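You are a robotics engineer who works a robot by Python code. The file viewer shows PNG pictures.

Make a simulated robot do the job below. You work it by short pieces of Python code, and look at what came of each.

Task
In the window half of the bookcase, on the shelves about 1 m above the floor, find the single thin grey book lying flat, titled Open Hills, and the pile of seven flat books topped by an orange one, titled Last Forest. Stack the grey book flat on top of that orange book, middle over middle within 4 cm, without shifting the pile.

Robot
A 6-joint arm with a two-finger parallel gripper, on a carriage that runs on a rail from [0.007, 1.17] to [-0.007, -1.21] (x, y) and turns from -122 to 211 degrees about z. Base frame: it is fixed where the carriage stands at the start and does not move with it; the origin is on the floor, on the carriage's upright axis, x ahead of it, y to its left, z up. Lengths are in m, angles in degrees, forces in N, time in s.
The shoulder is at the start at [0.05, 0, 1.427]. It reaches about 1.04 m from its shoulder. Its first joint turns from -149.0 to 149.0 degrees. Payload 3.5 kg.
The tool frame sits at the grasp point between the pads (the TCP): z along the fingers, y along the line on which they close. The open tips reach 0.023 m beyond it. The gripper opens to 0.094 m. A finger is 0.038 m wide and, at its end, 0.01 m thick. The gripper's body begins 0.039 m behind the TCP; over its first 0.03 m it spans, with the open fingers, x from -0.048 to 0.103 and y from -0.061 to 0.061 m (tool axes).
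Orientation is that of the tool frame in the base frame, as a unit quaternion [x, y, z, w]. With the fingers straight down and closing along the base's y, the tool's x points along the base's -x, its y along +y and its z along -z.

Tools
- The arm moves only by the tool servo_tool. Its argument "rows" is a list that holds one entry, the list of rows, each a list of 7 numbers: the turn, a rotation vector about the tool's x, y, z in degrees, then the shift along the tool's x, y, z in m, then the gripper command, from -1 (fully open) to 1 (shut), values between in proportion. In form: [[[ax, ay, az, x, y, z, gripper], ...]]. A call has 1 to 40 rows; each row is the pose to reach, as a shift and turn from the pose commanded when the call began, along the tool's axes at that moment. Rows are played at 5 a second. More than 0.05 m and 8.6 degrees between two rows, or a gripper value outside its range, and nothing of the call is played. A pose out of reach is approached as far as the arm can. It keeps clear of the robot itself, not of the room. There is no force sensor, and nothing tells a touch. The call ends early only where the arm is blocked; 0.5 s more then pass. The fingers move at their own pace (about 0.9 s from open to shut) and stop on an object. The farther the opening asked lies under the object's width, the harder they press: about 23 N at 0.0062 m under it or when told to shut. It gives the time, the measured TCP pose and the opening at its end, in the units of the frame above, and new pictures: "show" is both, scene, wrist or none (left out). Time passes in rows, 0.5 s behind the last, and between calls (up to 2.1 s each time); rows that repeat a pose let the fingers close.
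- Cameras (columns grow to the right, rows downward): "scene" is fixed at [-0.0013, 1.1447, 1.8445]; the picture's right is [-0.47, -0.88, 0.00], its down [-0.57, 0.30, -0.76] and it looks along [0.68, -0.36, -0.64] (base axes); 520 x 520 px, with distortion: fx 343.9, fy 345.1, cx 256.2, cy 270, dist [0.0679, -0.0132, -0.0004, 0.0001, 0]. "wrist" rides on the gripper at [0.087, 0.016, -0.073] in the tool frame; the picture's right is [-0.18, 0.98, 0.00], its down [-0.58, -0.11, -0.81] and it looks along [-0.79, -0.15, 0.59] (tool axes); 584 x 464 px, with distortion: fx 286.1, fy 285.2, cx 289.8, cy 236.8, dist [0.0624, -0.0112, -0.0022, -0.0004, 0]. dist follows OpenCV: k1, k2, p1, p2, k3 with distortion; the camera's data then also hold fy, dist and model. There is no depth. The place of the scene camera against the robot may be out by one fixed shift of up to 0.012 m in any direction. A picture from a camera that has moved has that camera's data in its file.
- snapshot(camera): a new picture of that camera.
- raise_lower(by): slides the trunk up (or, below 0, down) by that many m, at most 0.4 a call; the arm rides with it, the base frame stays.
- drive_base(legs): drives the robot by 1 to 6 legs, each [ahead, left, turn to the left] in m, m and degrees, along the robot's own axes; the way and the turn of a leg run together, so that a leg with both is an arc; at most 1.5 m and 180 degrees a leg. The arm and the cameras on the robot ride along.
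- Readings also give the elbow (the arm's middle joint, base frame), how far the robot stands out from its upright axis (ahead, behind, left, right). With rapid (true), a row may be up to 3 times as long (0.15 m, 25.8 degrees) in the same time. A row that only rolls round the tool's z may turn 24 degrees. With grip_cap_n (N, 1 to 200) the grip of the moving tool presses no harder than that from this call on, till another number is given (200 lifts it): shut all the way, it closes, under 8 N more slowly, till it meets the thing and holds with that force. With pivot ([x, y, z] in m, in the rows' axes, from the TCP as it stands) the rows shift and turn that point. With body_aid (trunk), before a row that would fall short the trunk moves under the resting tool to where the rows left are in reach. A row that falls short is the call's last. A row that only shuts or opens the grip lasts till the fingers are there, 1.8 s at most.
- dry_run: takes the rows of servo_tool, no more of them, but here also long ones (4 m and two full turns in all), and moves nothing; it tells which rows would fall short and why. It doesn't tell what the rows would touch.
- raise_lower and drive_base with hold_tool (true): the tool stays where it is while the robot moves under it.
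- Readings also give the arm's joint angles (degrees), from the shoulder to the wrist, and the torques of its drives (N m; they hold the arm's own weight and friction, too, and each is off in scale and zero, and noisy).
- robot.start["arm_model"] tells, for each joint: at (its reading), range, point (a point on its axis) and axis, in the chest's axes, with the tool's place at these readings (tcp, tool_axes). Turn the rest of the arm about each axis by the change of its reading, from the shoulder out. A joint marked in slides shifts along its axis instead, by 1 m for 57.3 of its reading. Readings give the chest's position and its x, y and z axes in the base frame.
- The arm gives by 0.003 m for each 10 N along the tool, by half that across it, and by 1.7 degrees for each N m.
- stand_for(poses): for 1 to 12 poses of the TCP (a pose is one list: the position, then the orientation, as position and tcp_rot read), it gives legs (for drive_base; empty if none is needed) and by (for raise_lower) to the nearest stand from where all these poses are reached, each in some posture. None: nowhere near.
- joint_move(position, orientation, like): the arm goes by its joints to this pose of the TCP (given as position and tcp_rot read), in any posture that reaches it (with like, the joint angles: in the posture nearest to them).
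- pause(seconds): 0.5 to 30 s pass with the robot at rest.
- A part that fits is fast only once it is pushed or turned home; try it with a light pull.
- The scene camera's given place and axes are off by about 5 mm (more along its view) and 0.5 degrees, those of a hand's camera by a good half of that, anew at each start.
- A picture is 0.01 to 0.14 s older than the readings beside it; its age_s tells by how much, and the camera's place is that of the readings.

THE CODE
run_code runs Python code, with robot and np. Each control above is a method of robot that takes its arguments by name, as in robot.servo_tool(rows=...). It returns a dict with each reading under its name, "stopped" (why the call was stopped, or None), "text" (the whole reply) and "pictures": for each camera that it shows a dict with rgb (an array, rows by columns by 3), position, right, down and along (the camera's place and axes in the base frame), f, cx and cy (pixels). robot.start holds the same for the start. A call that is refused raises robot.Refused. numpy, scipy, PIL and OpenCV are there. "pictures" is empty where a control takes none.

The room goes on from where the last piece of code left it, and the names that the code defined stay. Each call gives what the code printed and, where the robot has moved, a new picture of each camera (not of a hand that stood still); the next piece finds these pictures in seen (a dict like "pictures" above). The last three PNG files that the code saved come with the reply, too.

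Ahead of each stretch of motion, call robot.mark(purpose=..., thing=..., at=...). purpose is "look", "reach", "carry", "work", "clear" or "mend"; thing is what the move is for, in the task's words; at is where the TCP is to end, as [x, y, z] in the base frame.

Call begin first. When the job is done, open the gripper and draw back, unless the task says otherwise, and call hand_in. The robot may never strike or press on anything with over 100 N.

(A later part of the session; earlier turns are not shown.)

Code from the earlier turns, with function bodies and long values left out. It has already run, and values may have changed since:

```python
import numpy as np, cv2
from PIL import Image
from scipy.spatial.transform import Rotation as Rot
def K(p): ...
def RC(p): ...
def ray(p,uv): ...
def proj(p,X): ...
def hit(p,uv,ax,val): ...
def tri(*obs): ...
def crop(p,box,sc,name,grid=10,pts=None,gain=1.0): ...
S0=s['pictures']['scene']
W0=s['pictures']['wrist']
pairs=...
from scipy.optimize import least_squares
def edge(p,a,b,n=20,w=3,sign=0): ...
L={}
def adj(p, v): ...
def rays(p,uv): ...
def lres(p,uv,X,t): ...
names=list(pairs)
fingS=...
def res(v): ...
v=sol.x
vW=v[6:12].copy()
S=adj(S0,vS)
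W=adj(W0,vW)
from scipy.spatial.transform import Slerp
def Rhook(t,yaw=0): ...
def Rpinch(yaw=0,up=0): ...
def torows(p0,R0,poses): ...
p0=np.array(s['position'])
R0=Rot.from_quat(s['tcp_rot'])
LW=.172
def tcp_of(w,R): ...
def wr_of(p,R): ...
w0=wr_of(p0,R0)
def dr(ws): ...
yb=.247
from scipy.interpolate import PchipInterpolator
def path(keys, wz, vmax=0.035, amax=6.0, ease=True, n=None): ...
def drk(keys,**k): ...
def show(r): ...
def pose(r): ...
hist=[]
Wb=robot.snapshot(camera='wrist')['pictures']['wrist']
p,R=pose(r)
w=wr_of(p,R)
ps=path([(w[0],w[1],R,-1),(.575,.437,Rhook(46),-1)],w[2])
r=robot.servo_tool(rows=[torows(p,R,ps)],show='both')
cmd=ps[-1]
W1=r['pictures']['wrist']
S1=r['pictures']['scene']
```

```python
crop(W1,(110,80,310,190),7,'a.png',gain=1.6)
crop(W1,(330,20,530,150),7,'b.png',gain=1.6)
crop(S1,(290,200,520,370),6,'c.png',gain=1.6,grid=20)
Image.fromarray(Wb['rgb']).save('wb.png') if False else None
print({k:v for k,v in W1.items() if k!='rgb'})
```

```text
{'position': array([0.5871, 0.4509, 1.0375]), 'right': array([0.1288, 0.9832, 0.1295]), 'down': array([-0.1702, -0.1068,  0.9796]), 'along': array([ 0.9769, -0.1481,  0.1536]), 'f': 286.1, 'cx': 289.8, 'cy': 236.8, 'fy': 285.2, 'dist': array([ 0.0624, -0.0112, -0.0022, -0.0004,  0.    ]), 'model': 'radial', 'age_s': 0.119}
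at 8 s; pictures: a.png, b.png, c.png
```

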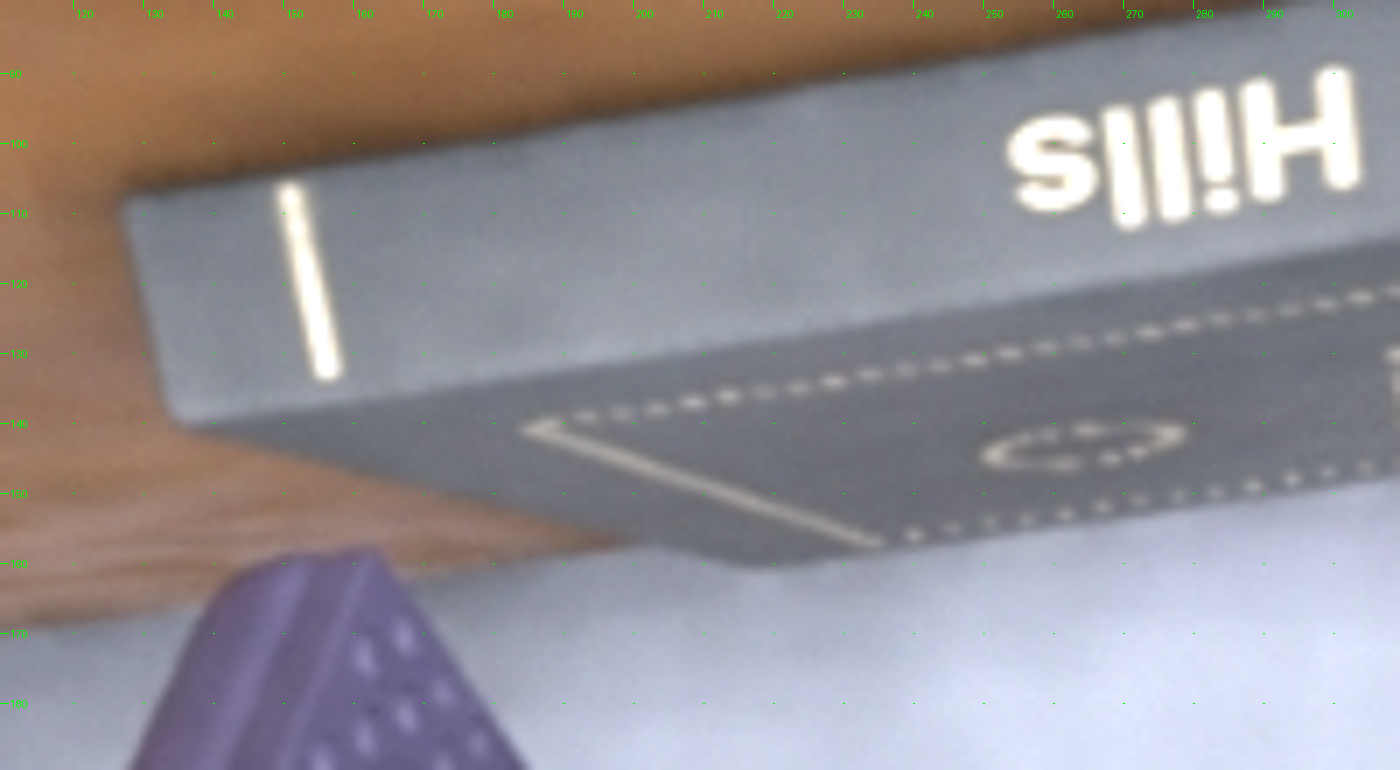

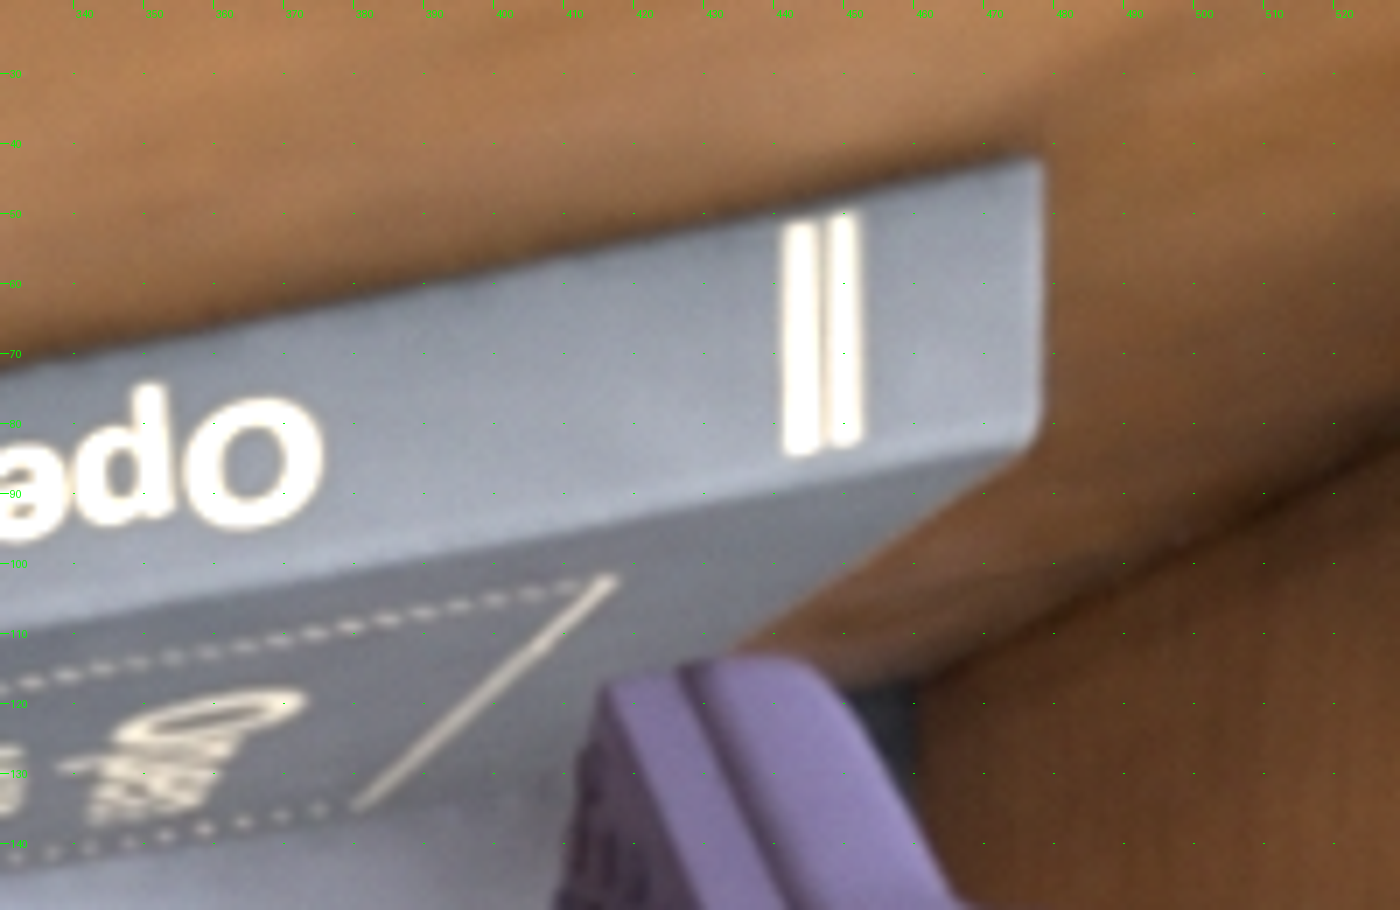

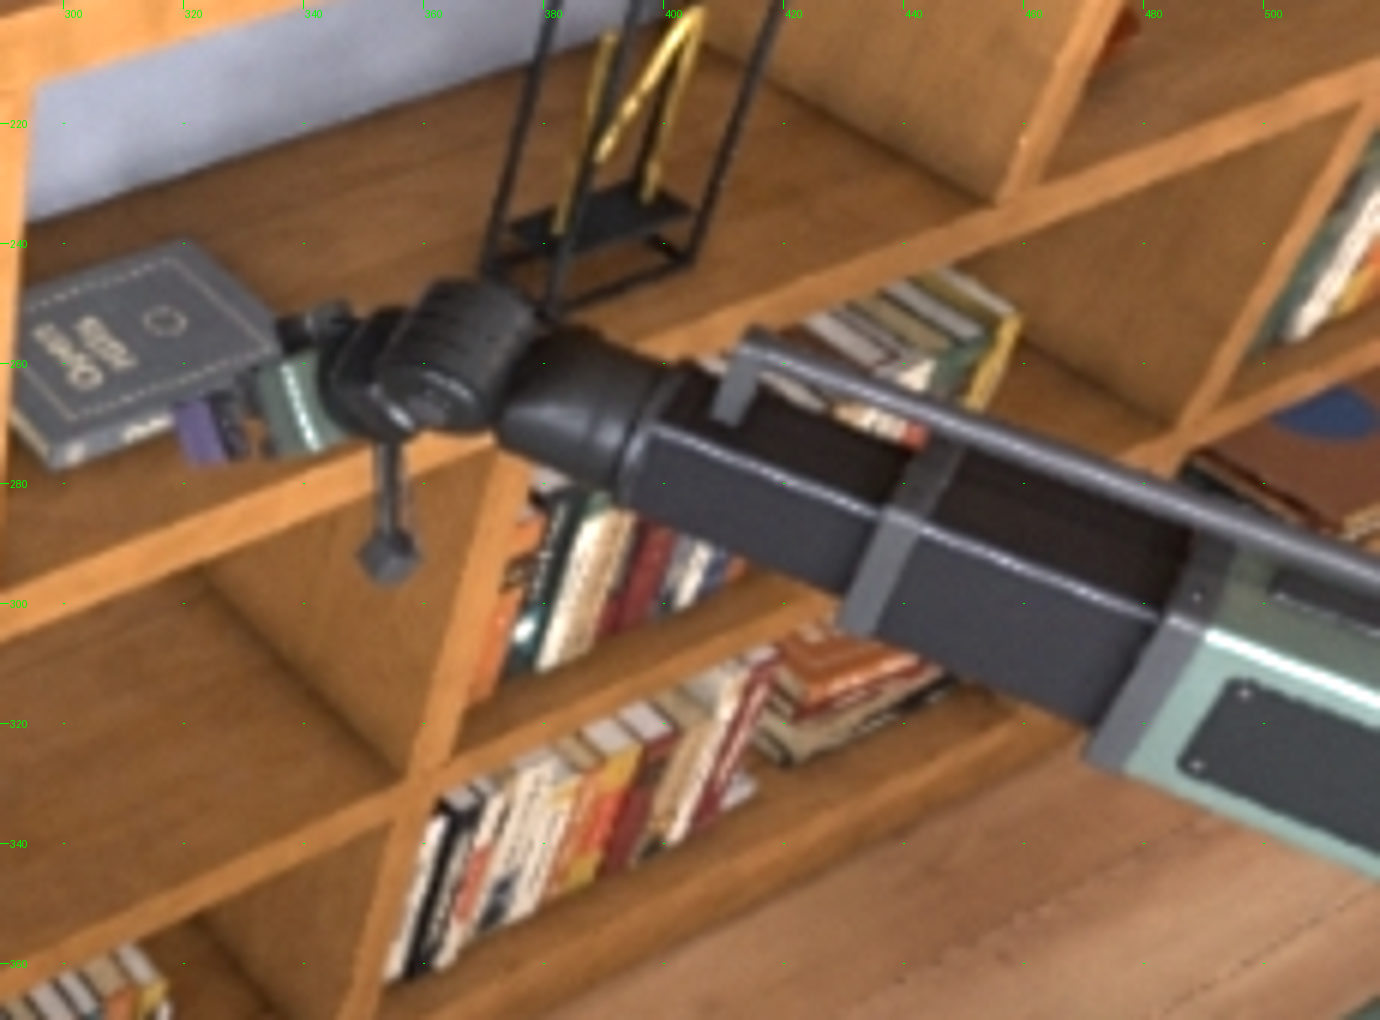

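```python
W1a=adj(W1,vW)
obs={'tr':[(S,(342.3,258.3)),(W,(495.7,150)),(W1a,(134,140))],'br':[(S,(341.8,262)),(W,(489.8,141.3)),(W1a,(126.7,107.7))],
'tl':[(S,(297.7,273.8)),(W1a,(477.7,83))],'bl':[(S,(298.3,278)),(W1a,(478.6,41.7))],'far':[(S,(320.5,239)),(W1a,(216,161))],
'circle':[(S,(317,253)),(W,(529.2,184)),(W1a,(264.3,143.2))],'fc':[(S,(335,257.7)),(W,(511.5,158.6)),(W1a,(185,140.7))],'fl':[(S,(301.5,269.3)),(W1a,(417,102.2))],'ff':[(S,(318,242.7)),(W1a,(235,157))]}
for k,o in obs.items():print(k,tri(*o))
e=edge(W1,(5,52.5),(230,7.5),12,6,-1);print([hit(W1a,u,2,.9776).round(4).tolist() for u in e]);print([hit(W1a,u,0,.70).round(4).tolist() for u in e])
print(hit(W1a,(100,169.5),2,.9776),hit(W1a,(461,116),2,.9776))
crop(W1,(0,0,584,200),2,'a.png',pts=e,grid=50)
```

```text
tr (array([0.774 , 0.3324, 0.9947]), [0.0023, 0.0022, 0.0042])
br (array([0.7736, 0.3321, 0.9755]), [0.0021, 0.0022, 0.004])
tl (array([0.7826, 0.5401, 0.9929]), [0.0013, 0.0013])
bl (array([0.7785, 0.5384, 0.9737]), [0.0017, 0.0017])
far (array([0.9298, 0.3234, 0.9903]), [0.0012, 0.0012])
circle (array([0.8496, 0.402 , 0.9963]), [0.0007, 0.0036, 0.004])
fc (array([0.7913, 0.3571, 0.9962]), [0.0005, 0.0032, 0.0035])
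fl (array([0.798 , 0.5125, 0.9932]), [0.0008, 0.0008])
ff (array([0.9105, 0.3522, 0.9923]), [0.0, 0.0])
[[0.6904, 0.3432, 0.9776], [0.6904, 0.3514, 0.9776], [0.6904, 0.3593, 0.9776], [0.6904, 0.3672, 0.9776], [0.6905, 0.3749, 0.9776], [0.6905, 0.3825, 0.9776], [0.6905, 0.39, 0.9776], [0.6905, 0.3975, 0.9776], [0.6905, 0.4047, 0.9776], [0.6906, 0.4119, 0.9776], [0.6906, 0.4189, 0.9776], [0.6906, 0.4258, 0.9776]]
[[0.7, 0.3332, 0.972], [0.7, 0.3421, 0.9719], [0.7, 0.3508, 0.972], [0.7, 0.3594, 0.972], [0.7, 0.3679, 0.972], [0.7, 0.3762, 0.972], [0.7, 0.3844, 0.972], [0.7, 0.3925, 0.972], [0.7, 0.4005, 0.9721], [0.7, 0.4083, 0.9721], [0.7, 0.416, 0.9721], [0.7, 0.4235, 0.9721]]
[0.95753898 0.15002771 0.9776    ] [0.9803983  0.61445761 0.9776    ]
at 8 s; pictures: a.png
```

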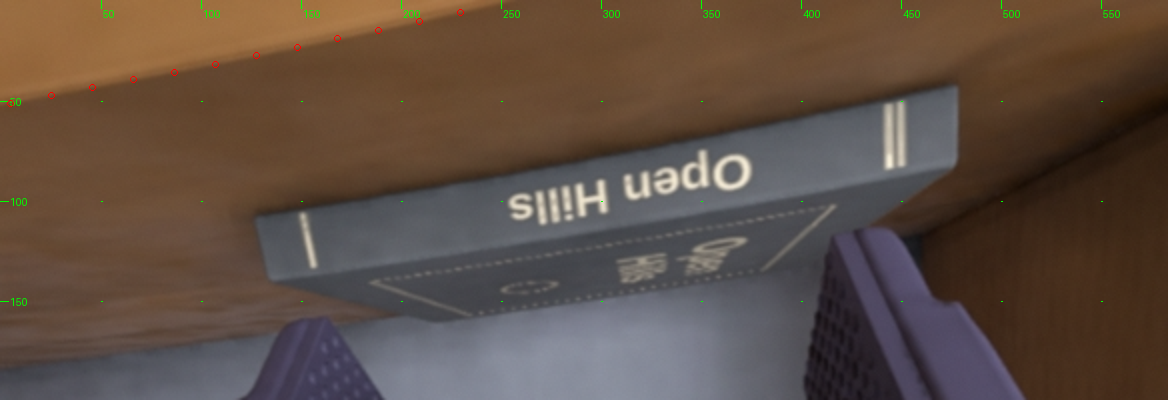

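```python
def res2(v):
    S=adj(S0,v[:6]);W=adj(W0,v[6:12]+v[12:18]);Wa=adj(W1,v[6:12]+v[18:24]);xf,k,zs,zb,zu,zub,y1,y2,y3=v[24:33];bx,by,ba,bl,bd,bt,xb=v[33:40];X=v[40:].reshape(-1,3);r=[]
    r+=list(v[:3]/.008)+list(v[3:6]/np.radians(.5))+list(v[6:9]/.0025)+list(v[9:12]/np.radians(.3))
    for i in(12,18): r+=list(v[i:i+3]/.001)+list(v[i+3:i+6]/np.radians(.12))
    t=np.array([k,1,0]);ez=np.array([0,0,1.])
    for key,c,z in(('S_top',S,zs),('S_bot',S,zb),('U_top',S,zu),('U_bot',S,zub),('W_top',W,zs),('W_bot',W,zb)):
        r+=list(lres(c,L[key][1],[xf,0,z],t)/1.)
    r+=list(lres(Wa,e,[xf,0,zs],t)/1.5)
    for key,y in(('dv_l',y1),('dv_r',y2),('dv2',y3)): r+=list(lres(S,L[key][1],[xf+k*y,y,0],ez)/.7)
    r+=list(lres(S,[(239,254.7),(320,228.5)],[xb,0,zs],t)/.7)+list(lres(W,[(560,230),(230,258.5)],[xb,0,zs],t)/1)+list(lres(Wa,[(112,168.7),(190,158.3),(461,116)],[xb,0,zs],t)/1)
    r+=list((proj(S,X)-[pairs[n][0] for n in names]).ravel()/.6)+list((proj(W,X)-[pairs[n][1] for n in names]).ravel()/.6)
    for n in('on','of','d1','d2'): r.append((X[names.index(n),2]-zs)/.002)
    for n in('circle','fc'): r.append((X[names.index(n),2]-zs-bt)/.0005)
    r+=list((proj(Wa,X[:2])-[(264.3,143.2),(185,140.7)]).ravel()/.7)
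    Rb=Rot.from_euler('z',ba);cn=lambda a,b,c:np.array([bx,by,zs])+Rb.apply([a*bd/2,b*bl/2,c*bt])
    for n,c in(('tr',(-1,-1,1)),('br',(-1,-1,0)),('tl',(-1,1,1)),('bl',(-1,1,0)),('far',(1,-1,1))):
        for cam,(_,uv) in zip((S,W,Wa) if len(obs[n])==3 else (S,Wa),obs[n]): r+=list((proj(cam,cn(*c))[0]-uv)/.8)
    for P_,uv in fingS: r+=list((proj(S,P_)[0]-uv)/1.)
    return np.array(r)
v0=np.r_[v[:12],np.zeros(12),v[12:21],.85,.436,-.02,.207,.147,.02,1.015,v[21:]]
sol=least_squares(res2,v0,loss='soft_l1');v2=sol.x
print(v2[:24].round(4));print(v2[24:40].round(4),np.sqrt(np.mean(sol.fun**2)))
print(np.sqrt(np.diag(np.linalg.inv(sol.jac.T@sol.jac)))[24:40].round(4))
vS=v2[:6].copy();vW=v2[6:12].copy();S=adj(S0,vS);zs=v2[26]
```

```text
[ 0.0048  0.0021  0.0002 -0.0028  0.0062  0.0054  0.001   0.0003  0.0043
 -0.0024 -0.0047 -0.0049 -0.0004 -0.0003  0.0002  0.0006 -0.0017 -0.0007
  0.0006  0.0003  0.0001 -0.0011  0.0008  0.0001]
[ 0.7004  0.0052  0.9743  0.9311  1.3631  1.3213  0.671   0.6288  1.0746
  0.8507  0.4318 -0.0187  0.2087  0.1457  0.0202  1.0118] 0.26975397453948174
[0.0022 0.0039 0.0022 0.0026 0.0022 0.0022 0.0034 0.0034 0.0045 0.0039
 0.0028 0.0089 0.0018 0.0035 0.0005 0.0045]
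at 8 s; pictures: none, as the robot has not moved
```

```python
def go(keys,showp='both',check=True,hold=0,**k):
    global cmd,r
    w=wr_of(cmd[0],cmd[1])
    ps=path([(w[0],w[1],cmd[1],cmd[2])]+keys,w[2],**k); ps+= [ps[-1]]*hold
    rows=[torows(cmd[0],cmd[1],ps)]
    if check:
        t=robot.dry_run(rows=rows)['text'];print(len(ps),t)
        if 'every row' not in t: return None
    r=robot.servo_tool(rows=rows,show=showp);print(r['text']);cmd=ps[-1]
    p,R=pose(r);print('cmd',cmd[0].round(4),'err',(p-cmd[0]).round(4),(R*cmd[1].inv()).as_rotvec(degrees=True).round(2))
    hist.append(r);return r
yb=.432
robot.mark(purpose='reach',thing='back edge of the grey book Open Hills',at=[.949,yb,1.010])
go([(.81,yb,Rhook(45),-1),(.851,yb,Rhook(35),-1),(.882,yb,Rhook(23),-1)],vmax=.03,amax=4)
```

```text
17 every row is in reach
time: 12.1
position: [0.9501, 0.4297, 1.0081]
tcp_rot: [0.0, 0.981, 0.0, 0.196]
width: 0.0939
joint angles: [-15.3, 0.0, 13.3, 13.3, -6.3, -68.1, 16.5]
joint torques: [-0.11, 0.0, 0.06, -0.29, -0.13, 0.37, 0.0]
elbow: [0.7886, 0.4056, 1.1685]
joints allow a turn about the tool's z of: [150.0, -180.0]
trunk travel left (down, up): [-0.693, 0.277]
robot x, y, heading: [0.0017, 0.2026, 0.0]
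stands out: [0.977, 0.287, 1.18, 1.622]
chest position: [0.0013, 0.2008, 1.167]
chest axes: [[1.0, 0.0016, 0.0], [-0.0016, 1.0, 0.0], [0.0, 0.0, 1.0]]
cmd [0.9492 0.432  1.0101] err [ 0.0009 -0.0023 -0.002 ] [0.  0.4 0. ]
at 12 s; pictures: scene, wrist
```

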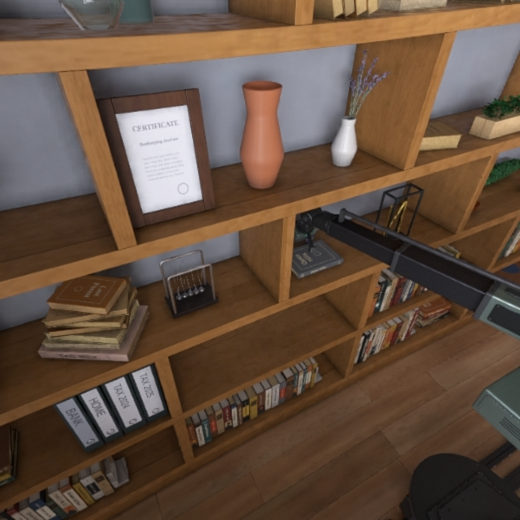

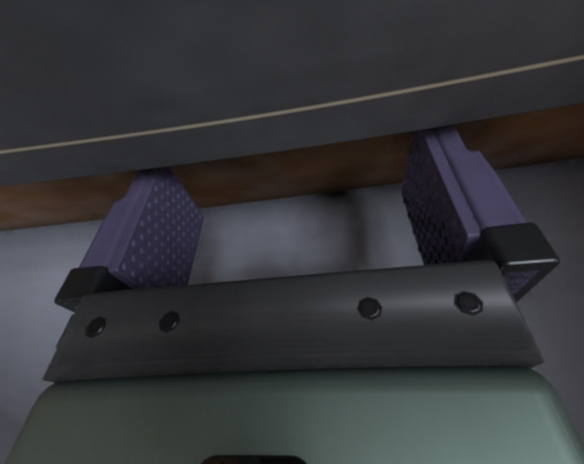

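```python
W2=r['pictures']['wrist'];W2a=adj(W2,vW);print(W2a['position'])
e2=edge(W2,(190,163.5),(395,134),8,5,0)
print(e2.round(1));print(np.array([hit(W2a,u,2,.9945) for u in e2]).round(4))
p,R=pose(r);print('tip',(p+R.apply([.019,0,.023])).round(4))
crop(W2,(100,100,500,260),3,'a.png',pts=e2,grid=20,gain=2.2)
```

```text
[0.84674747 0.44662214 1.04432467]
[[189.9 162.7]
 [219.2 158.8]
 [248.5 154.9]
 [277.8 150.8]
 [307.1 146.5]
 [336.4 142.1]
 [365.6 137.6]
 [394.9 133.2]]
[[0.9292 0.4011 0.9945]
 [0.9294 0.4114 0.9945]
 [0.9296 0.4215 0.9945]
 [0.9298 0.4314 0.9945]
 [0.93   0.441  0.9945]
 [0.9301 0.4503 0.9945]
 [0.9303 0.4592 0.9945]
 [0.9305 0.4679 0.9945]]
tip [0.9414 0.4297 0.9796]
at 12 s; pictures: a.png
```

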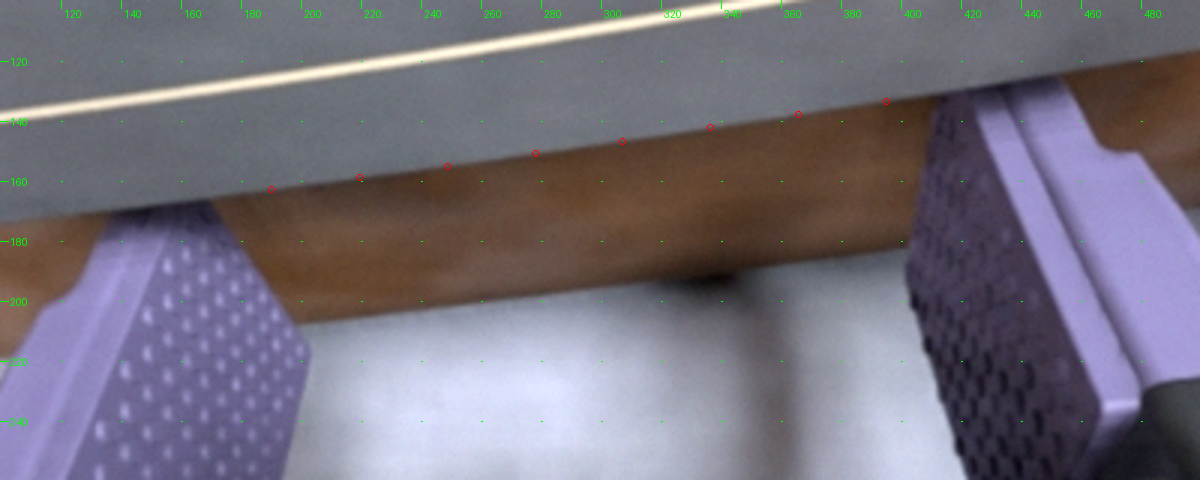

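```python
robot.mark(purpose='work',thing='pull the grey book Open Hills to the shelf edge',at=[.818,yb,1.010])
go([(.751,yb,Rhook(23),-1)],vmax=.015)
W3=r['pictures']['wrist'];S3=adj(r['pictures']['scene'],vS)
crop(S3,(280,210,400,320),10,'a.png',gain=1.5)
```

```text
11 every row is in reach
time: 14.7
position: [0.8205, 0.4321, 1.0092]
tcp_rot: [0.0, 0.98, 0.0, 0.198]
width: 0.0939
joint angles: [-18.0, 0.0, 9.7, 9.7, -7.4, -68.4, 19.5]
joint torques: [-0.95, 0.01, -3.13, -3.4, 0.25, -0.51, -0.01]
elbow: [0.6578, 0.4005, 1.1669]
joints allow a turn about the tool's z of: [150.0, -190.0]
trunk travel left (down, up): [-0.693, 0.277]
robot x, y, heading: [0.0017, 0.2026, 0.0]
stands out: [0.846, 0.287, 1.18, 1.622]
chest position: [0.0012, 0.2006, 1.1671]
chest axes: [[1.0, 0.0016, 0.0001], [-0.0016, 1.0, 0.0001], [-0.0001, -0.0001, 1.0]]
cmd [0.8182 0.432  1.0101] err [ 0.0023  0.0001 -0.0009] [0.   0.16 0.  ]
at 15 s; pictures: scene, wrist, a.png
```

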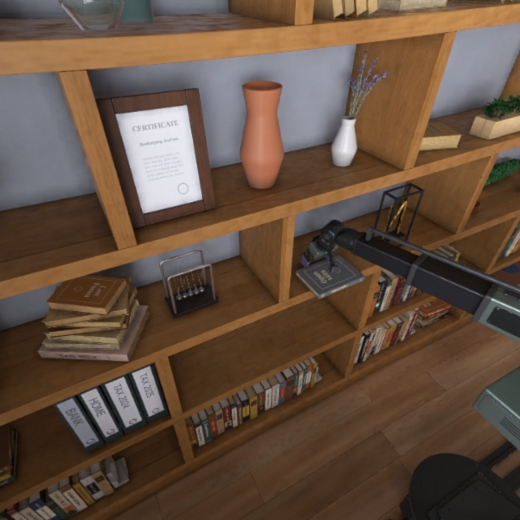

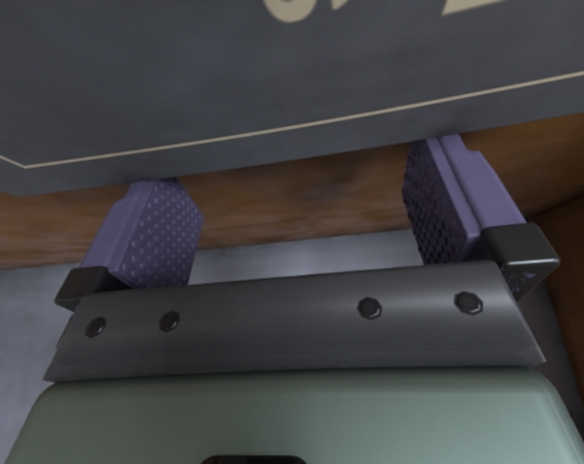

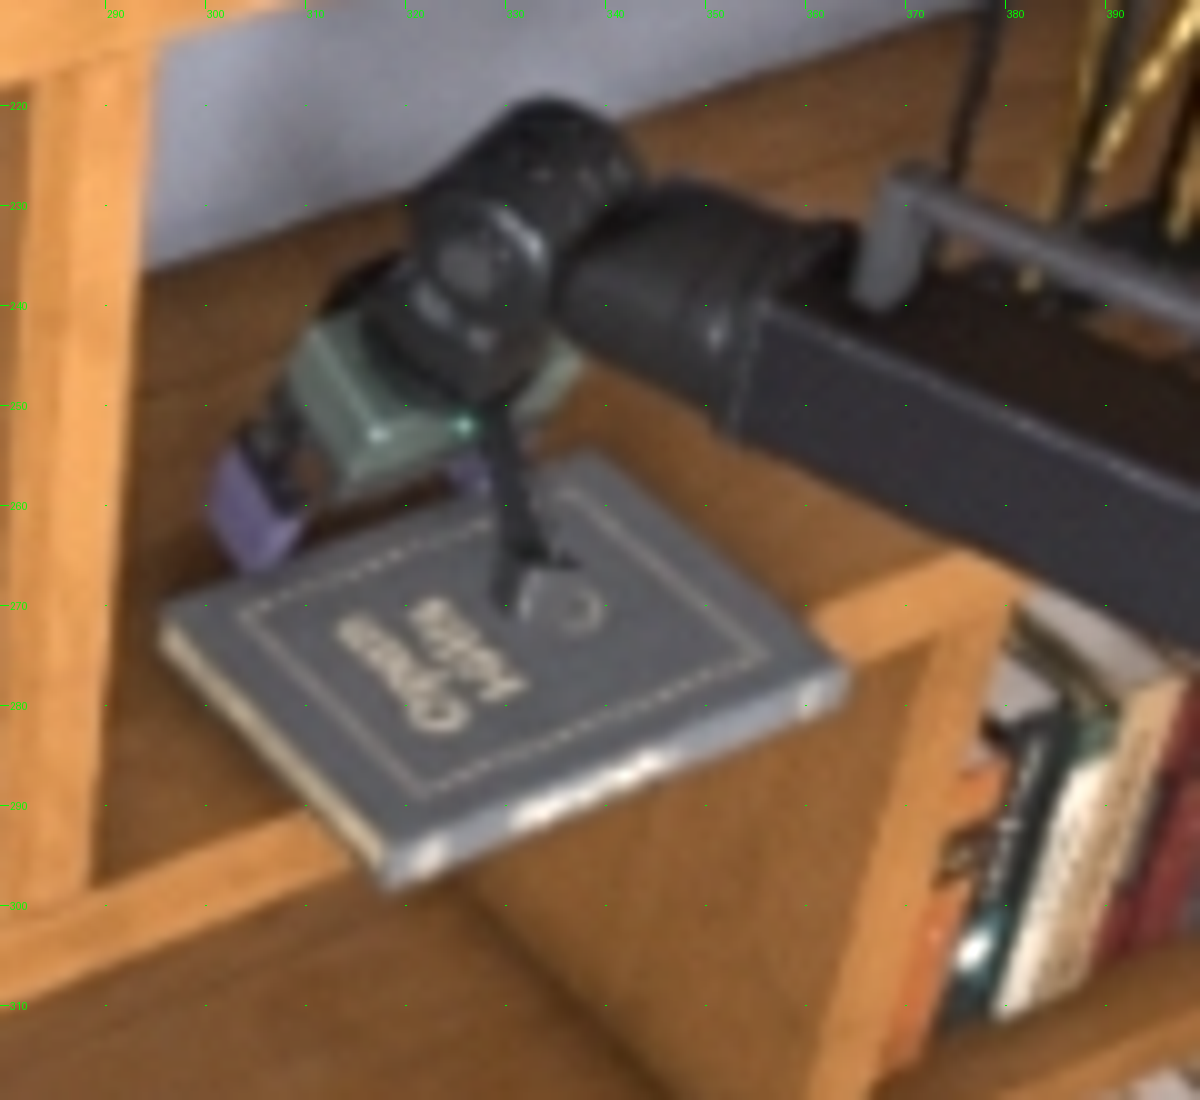

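```python
C=np.array([hit(S3,uv,2,.9945) for uv in[(364.3,275.8),(338.5,254.3),(295.3,270.3),(318,295)]]);print(C.round(4),C.mean(0))
W3a=adj(W3,vW);e3=edge(W3,(200,173),(395,143.5),6,5,0);print(np.array([hit(W3a,u,2,.9945) for u in e3]).round(4))
robot.mark(purpose='reach',thing='overhanging spine of the grey book Open Hills',at=[.667,yb,.984])
keys=[(.727,yb,Rhook(35),-1),(.690,yb,Rhook(48),-1),(.60,yb,Slerp([0,1],Rot.concatenate([Rhook(48),Rpinch()]))(.3),-.8),(.435,yb,Rpinch(),-.35)]
w=wr_of(cmd[0],cmd[1]);ps=path([(w[0],w[1],cmd[1],cmd[2])]+keys,w[2],vmax=.035,amax=6)
for p,R,g in ps:
    pts=p+R.apply([[.019,.06,.023],[.019,-.06,.023],[.098,.035,-.063],[.114,.035,-.075],[.105,-.01,-.063]]);print(p.round(3),pts[:2,0].round(3),pts[:,2].round(3))
```

```text
[[0.6549 0.3279 0.9945]
 [0.8035 0.3287 0.9945]
 [0.8029 0.5352 0.9945]
 [0.6534 0.539  0.9945]] [0.72865964 0.43269816 0.9945    ]
[[0.8052 0.4    0.9945]
 [0.8051 0.4149 0.9945]
 [0.8052 0.4292 0.9945]
 [0.8051 0.443  0.9945]
 [0.8052 0.4561 0.9945]
 [0.8051 0.4685 0.9945]]
[0.819 0.432 1.011] [0.811 0.811] [0.982 0.982 1.029 1.034 1.026]
[0.821 0.432 1.013] [0.813 0.813] [0.984 0.984 1.028 1.032 1.025]
[0.823 0.432 1.017] [0.817 0.817] [0.987 0.987 1.026 1.029 1.023]
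[0.825 0.432 1.023] [0.821 0.821] [0.993 0.993 1.024 1.026 1.02 ]
[0.826 0.432 1.031] [0.824 0.824] [1.002 1.002 1.022 1.022 1.018]
[0.822 0.432 1.043] [0.824 0.824] [1.013 1.013 1.022 1.02  1.017]
[0.816 0.431 1.054] [0.82  0.821] [1.024 1.025 1.022 1.018 1.018]
[0.802 0.425 1.059] [0.805 0.81 ] [1.023 1.036 1.02  1.016 1.02 ]
[0.787 0.421 1.064] [0.79  0.798] [1.024 1.047 1.02  1.015 1.023]
[0.772 0.416 1.07 ] [0.775 0.786] [1.025 1.06  1.021 1.015 1.028]
[0.758 0.413 1.077] [0.76  0.774] [1.028 1.073 1.023 1.017 1.034]
[0.745 0.41  1.084] [0.748 0.763] [1.031 1.086 1.026 1.02  1.042]
[0.733 0.408 1.091] [0.736 0.753] [1.035 1.1   1.031 1.025 1.05 ]
[0.72  0.406 1.099] [0.724 0.742] [1.04  1.114 1.037 1.031 1.06 ]
[0.708 0.406 1.106] [0.713 0.731] [1.045 1.128 1.043 1.038 1.07 ]
[0.696 0.406 1.114] [0.702 0.72 ] [1.051 1.142 1.051 1.046 1.081]
[0.683 0.407 1.122] [0.692 0.709] [1.057 1.155 1.06  1.055 1.093]
[0.671 0.409 1.13 ] [0.681 0.697] [1.065 1.169 1.07  1.066 1.106]
[0.659 0.412 1.138] [0.671 0.685] [1.072 1.181 1.081 1.077 1.119]
[0.647 0.415 1.145] [0.661 0.673] [1.08  1.194 1.092 1.089 1.132]
[0.635 0.419 1.153] [0.652 0.661] [1.088 1.205 1.104 1.101 1.146]
[0.625 0.423 1.159] [0.644 0.65 ] [1.095 1.214 1.114 1.113 1.158]
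[0.617 0.427 1.163] [0.638 0.641] [1.101 1.221 1.122 1.122 1.167]
[0.612 0.43  1.166] [0.633 0.635] [1.105 1.225 1.128 1.128 1.173]
[0.608 0.431 1.168] [0.631 0.631] [1.108 1.228 1.132 1.132 1.177]
[0.607 0.432 1.168] [0.63 0.63] [1.108 1.228 1.133 1.133 1.178]
at 15 s; pictures: none, as the robot has not moved
```

```python
def lift(by):
    global cmd,r
    r=robot.raise_lower(by=by);print(r['text']);cmd=(cmd[0]+[0,0,by],cmd[1],cmd[2]);p,R=pose(r);print('cmd',cmd[0].round(4),'err',(p-cmd[0]).round(4));hist.append(r)
if go(keys,vmax=.035,amax=6) is not None:
    W4=r['pictures']['wrist'];S4=r['pictures']['scene']
    sp=S4['rgb']
    # go down only with the hand level and in front of the book
    p,R=pose(r)
    if abs(p[0]-.607)<.006 and r['stopped'] is None:
        lift(round(.9845-1.1675,4))
```

```text
26 every row is in reach
time: 20.2
position: [0.6083, 0.4308, 1.1673]
tcp_rot: [0.5, -0.501, 0.501, -0.497]
width: 0.0641
joint angles: [-30.8, 0.0, 1.4, 1.4, -89.6, -31.2, -0.4]
joint torques: [0.44, 0.01, 0.25, 0.17, -0.63, 0.05, 0.01]
elbow: [0.3468, 0.3816, 1.1684]
joints allow a turn about the tool's z of: [170.0, -170.0]
trunk travel left (down, up): [-0.693, 0.277]
robot x, y, heading: [0.0017, 0.2026, 0.0]
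stands out: [0.631, 0.287, 1.18, 1.622]
chest position: [0.0017, 0.2009, 1.1691]
chest axes: [[1.0, 0.0016, 0.0], [-0.0016, 1.0, 0.0], [0.0, 0.0, 1.0]]
cmd [0.607  0.432  1.1684] err [ 0.0013 -0.0012 -0.0011] [-0.17  0.17 -0.29]
time: 22.8
position: [0.6068, 0.4314, 0.9842]
tcp_rot: [-0.499, 0.501, -0.501, 0.499]
width: 0.0641
joint angles: [-30.8, 0.0, 1.4, 1.4, -90.1, -31.1, 0.0]
joint torques: [-0.01, 0.01, -0.07, -0.14, -0.52, -0.01, -0.07]
elbow: [0.3502, 0.3793, 0.9845]
trunk travel left (down, up): [-0.51, 0.46]
robot x, y, heading: [0.0017, 0.2026, 0.0]
stands out: [0.631, 0.287, 1.18, 1.622]
chest position: [0.0007, 0.202, 0.9838]
chest axes: [[1.0, 0.0016, 0.0], [-0.0016, 1.0, 0.0], [0.0, 0.0, 1.0]]
cmd [0.607  0.432  0.9854] err [-0.0002 -0.0006 -0.0012]
at 23 s; pictures: scene, wrist
```

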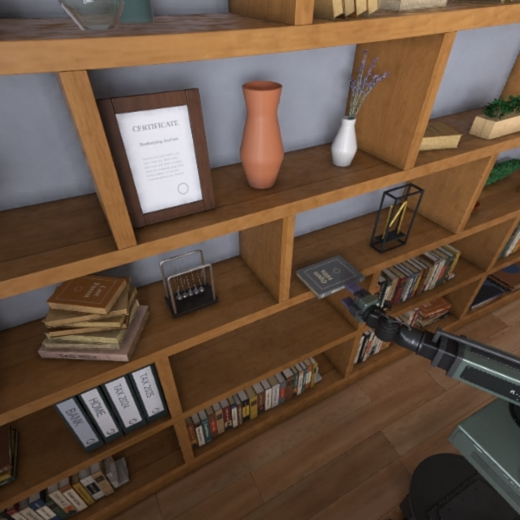

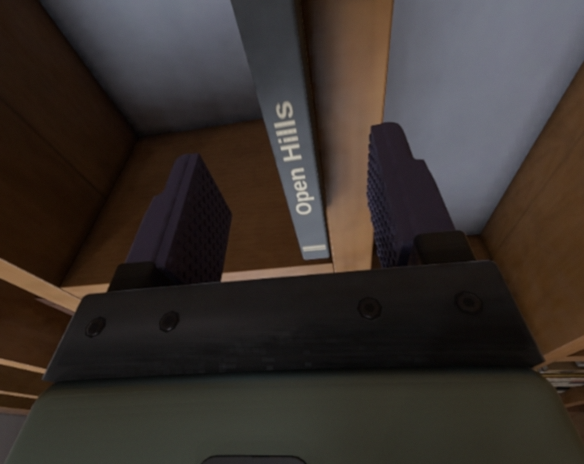

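```python
W5=adj(seen['wrist'],vW);S5=adj(seen['scene'],vS);print(W5['position'],seen['wrist']['position'])
et=edge(W5,(236,10),(302,250),12,5,0);eb=edge(W5,(294,10),(327.5,250),12,5,1)
print(np.array([hit(W5,u,0,.656) for u in et]).round(4));print(np.array([hit(W5,u,0,.656) for u in eb]).round(4))
print('far end',tri((W5,(304.5,261)),(S5,(318,295))),tri((W5,(329,258.3)),(S5,(318.5,299))))
crop(W5,(200,0,440,290),4,'a.png',pts=np.vstack([et,eb]),grid=20,gain=1.8)
# averaged scene picture for the pile
avg=np.mean([x['rgb'].astype(float) for x in(S0,S1,S3,S4,S5,hist[0]['pictures']['scene'])],0)
crop(avg,(30,265,155,370),12,'b.png',gain=1.5)
```

```text
[0.53671895 0.34763928 0.96948289] [0.5344 0.3439 0.9698]
[[0.656  0.3783 0.9955]
 [0.656  0.3843 0.9955]
 [0.656  0.3911 0.9955]
 [0.656  0.3988 0.9955]
 [0.656  0.4075 0.9956]
 [0.656  0.4173 0.9957]
 [0.656  0.4287 0.9956]
 [0.656  0.4419 0.9957]
 [0.656  0.4574 0.9956]
 [0.656  0.4758 0.9957]
 [0.656  0.4978 0.9956]
 [0.656  0.5249 0.9956]]
[[0.656  0.3816 0.976 ]
 [0.656  0.3877 0.9753]
 [0.656  0.3945 0.9754]
 [0.656  0.4022 0.9754]
 [0.656  0.4108 0.9753]
 [0.656  0.4207 0.9753]
 [0.656  0.432  0.9754]
 [0.656  0.4452 0.9754]
 [0.656  0.4606 0.9755]
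 [0.656  0.4789 0.9754]
 [0.656  0.5009 0.9753]
 [0.656  0.5278 0.9753]]
far end (array([0.6542, 0.5383, 0.9943]), [0.0006, 0.0006]) (array([0.6523, 0.5348, 0.9749]), [0.0008, 0.0008])
at 23 s; pictures: a.png, b.png
```

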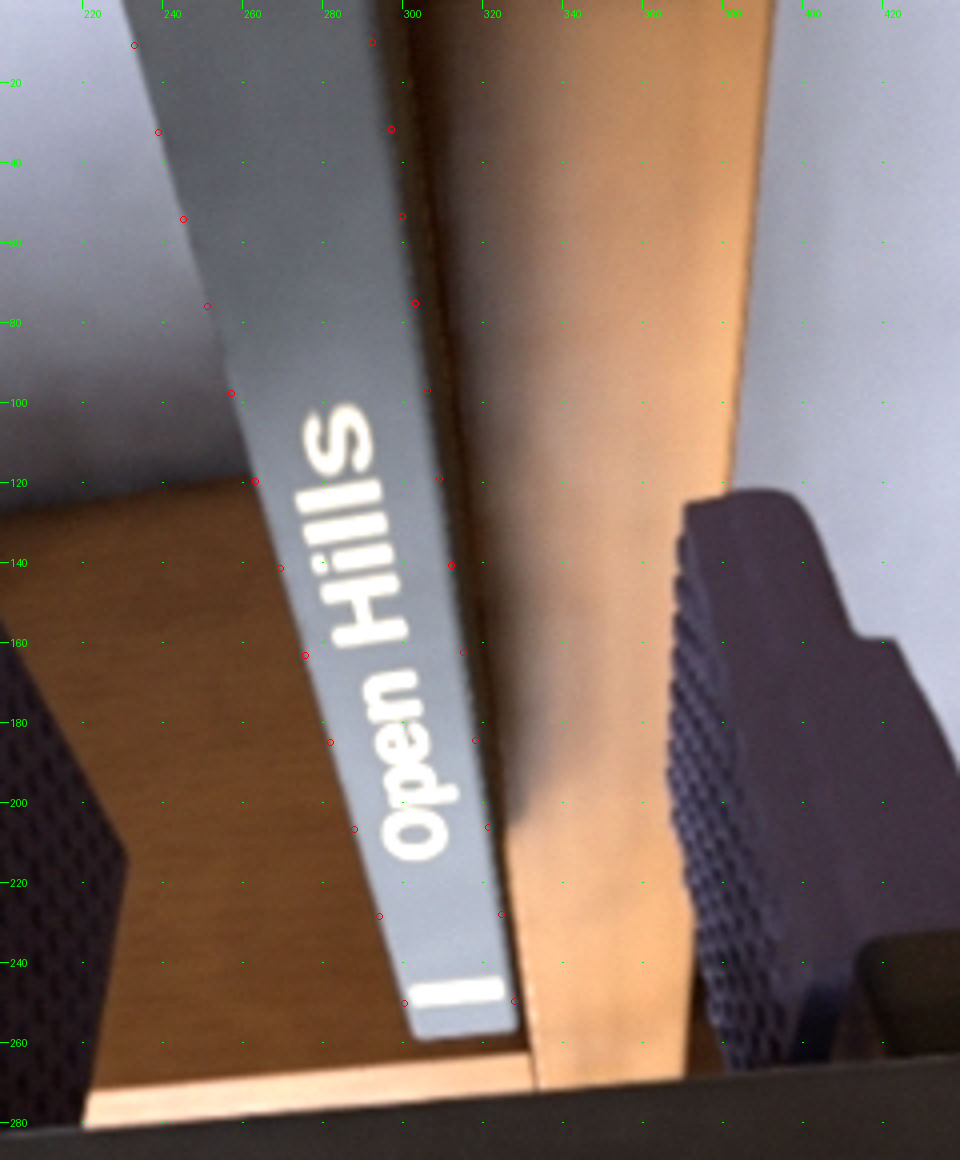

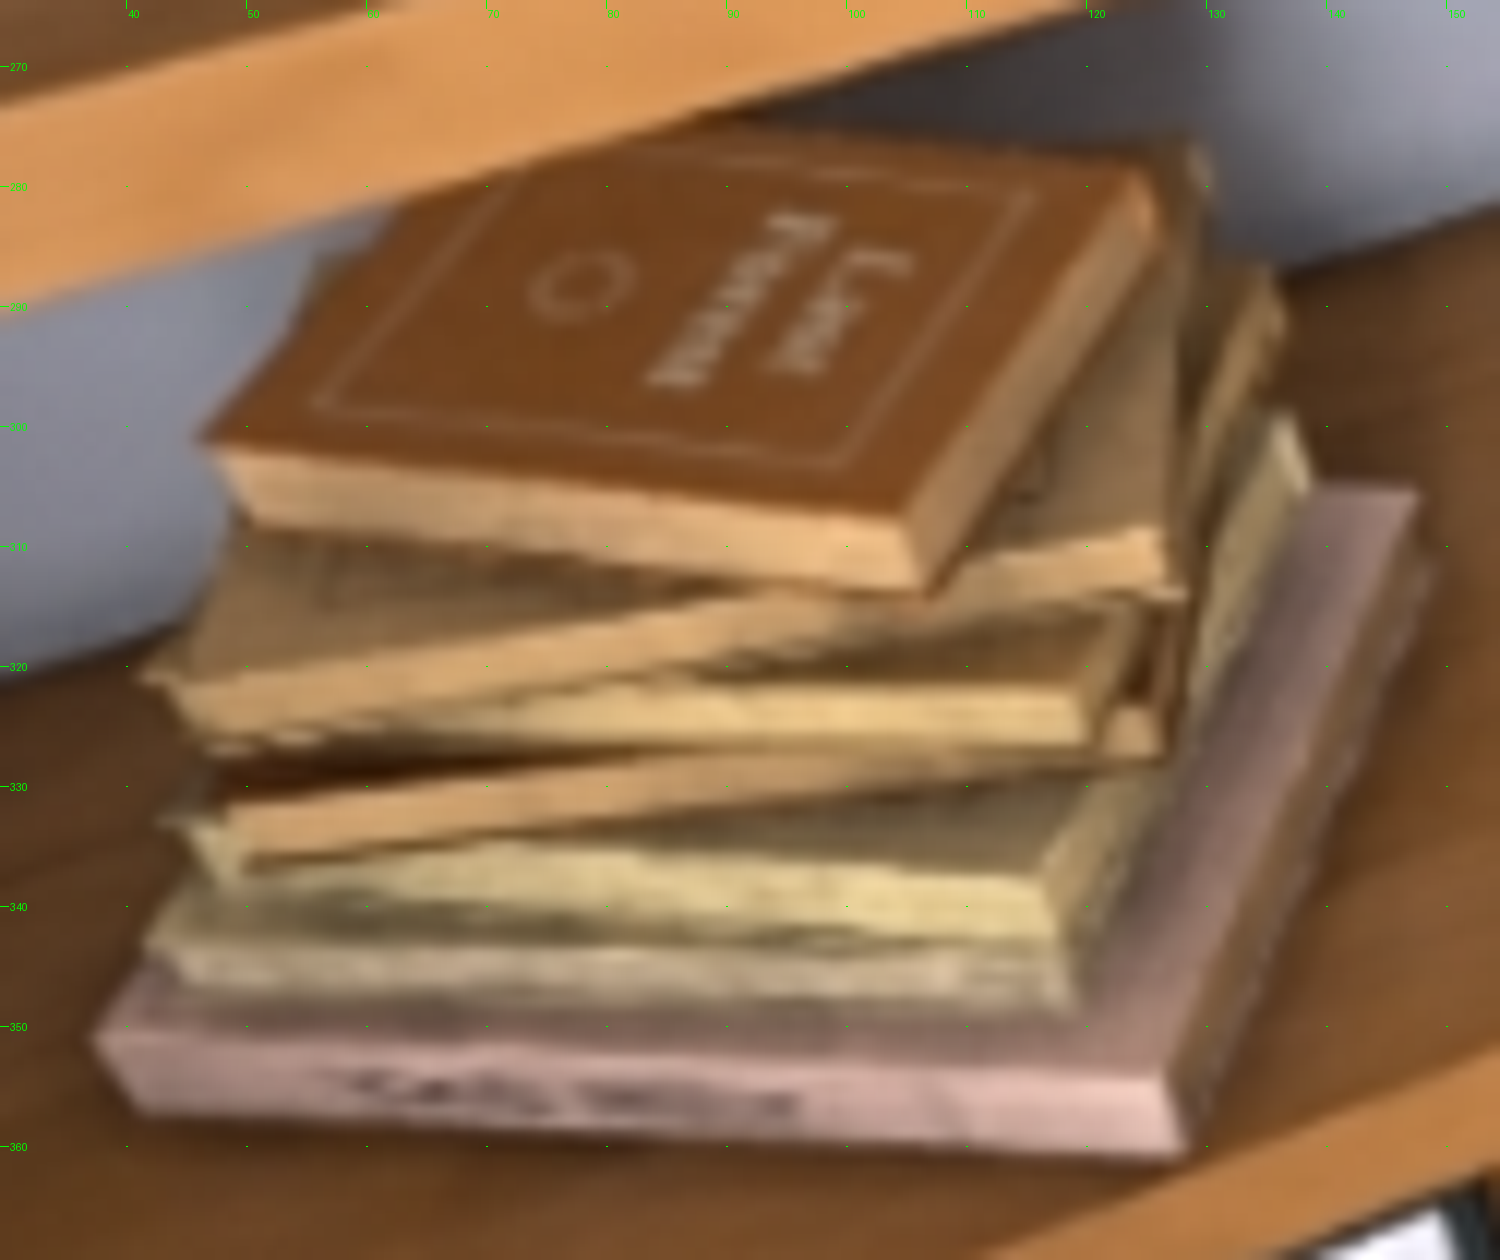

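```python
def thick(top,bot,z):
    B=hit(S,bot,2,z);T=hit(S,top,0,B[0]);return T[2]-z,B
z=zs
for n,t,b in[('pink',(126.3,354),(128.3,361)),('2',(117.5,343.3),(119.2,349)),('3',(116,337),(117.8,343.3)),('4',(126,322.7),(127,328.4)),('5',(118,321.3),(120,326.8)),('tan',(126.3,308),(128,314.3)),('orange',(104.7,307.3),(107,314.4))]:
    d,B=thick(t,b,z);z+=d;print(n,round(d,4),B.round(3),round(z,4))
Q=np.array([hit(S,uv,2,z) for uv in[(45.5,301),(104.7,307.3),(124.5,278.3)]]);print(Q.round(4),np.linalg.norm(Q[1]-Q[0]),np.linalg.norm(Q[2]-Q[1]),(Q[0]+Q[2])/2,np.degrees(np.arctan2(*(Q[0]-Q[1])[:2])))
print('tan',[hit(S,uv,2,z-d).round(3) for uv in[(41,321),(127,308),(129,276)]])
# finger profile in tool axes, on its side face x=+0.019
p,R=pose(r)
for uv in[(370.3,125.5),(390,121),(400,126),(413,158),(422.5,159.5),(454,231),(415,236),(462,231),(475,261)]:
    o,dd=ray(W5,uv);o=R.inv().apply(o-p);dd=R.inv().apply(dd);print(uv,(o+dd*(.019-o[0])/dd[0]).round(4))
```

```text
pink 0.0326 [0.712 1.183 0.974] 1.0069
2 0.0256 [0.74  1.195 1.007] 1.0324
3 0.0272 [0.739 1.193 1.032] 1.0597
4 0.0234 [0.756 1.157 1.06 ] 1.083
5 0.0231 [0.749 1.172 1.083] 1.1061
tan 0.0252 [0.762 1.142 1.106] 1.1314
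orange 0.0273 [0.763 1.192 1.131] 1.1587
[[0.8634 1.3243 1.1587]
 [0.7629 1.1905 1.1587]
 [0.8572 1.1187 1.1587]] 0.1672824917429473 0.1185260364532836 [0.86026938 1.22150993 1.1587398 ] 36.925624585615545
tan [array([0.822, 1.347, 1.131]), array([0.761, 1.139, 1.131]), array([0.896, 1.103, 1.131])]
(370.3, 125.5) [0.019  0.0313 0.0248]
(390, 121) [0.019  0.0382 0.0254]
(400, 126) [0.019  0.0408 0.0216]
(413, 158) [0.019  0.0412 0.0043]
(422.5, 159.5) [0.019  0.0437 0.003 ]
(454, 231) [ 0.019   0.0442 -0.025 ]
(415, 236) [ 0.019   0.035  -0.0253]
(462, 231) [ 0.019   0.046  -0.0252]
(475, 261) [ 0.019   0.0459 -0.034 ]
at 23 s; pictures: none, as the robot has not moved
```

```python
robot.mark(purpose='reach',thing='spine of the grey book Open Hills',at=[.666,.433,.985])
w=wr_of(cmd[0],cmd[1]);ps=path([(w[0],w[1],cmd[1],cmd[2]),(.494,.433,Rpinch(),0.)],w[2],vmax=.015)
ps+=[(ps[-1][0],ps[-1][1],1.)]*2
rows=[torows(cmd[0],cmd[1],ps)];print(robot.dry_run(rows=rows)['text'])
r=robot.servo_tool(rows=rows,show='both');cmd=ps[-1];print(r['text']);hist.append(r)
W6=adj(r['pictures']['wrist'],vW);S6=adj(r['pictures']['scene'],vS)
crop(S6,(280,230,400,340),10,'a.png',gain=1.5)
crop(W6,(180,0,440,290),4,'b.png',grid=20,gain=2)
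```

```text
every row is in reach
time: 25.7
position: [0.6675, 0.433, 0.9834]
tcp_rot: [-0.5, 0.501, -0.5, 0.499]
width: 0.0207
joint angles: [-27.4, 0.0, 2.9, 2.9, -89.7, -27.7, -0.2]
joint torques: [-0.24, 0.01, -0.3, 0.07, -0.91, 0.1, -0.05]
elbow: [0.4068, 0.387, 0.9827]
joints allow a turn about the tool's z of: [170.0, -170.0]
trunk travel left (down, up): [-0.51, 0.46]
robot x, y, heading: [0.0017, 0.2026, 0.0]
stands out: [0.69, 0.287, 1.18, 1.622]
chest position: [0.0009, 0.2021, 0.9838]
chest axes: [[1.0, 0.0016, -0.0002], [-0.0016, 1.0, -0.0001], [0.0002, 0.0001, 1.0]]
at 26 s; pictures: scene, wrist, a.png, b.png
```

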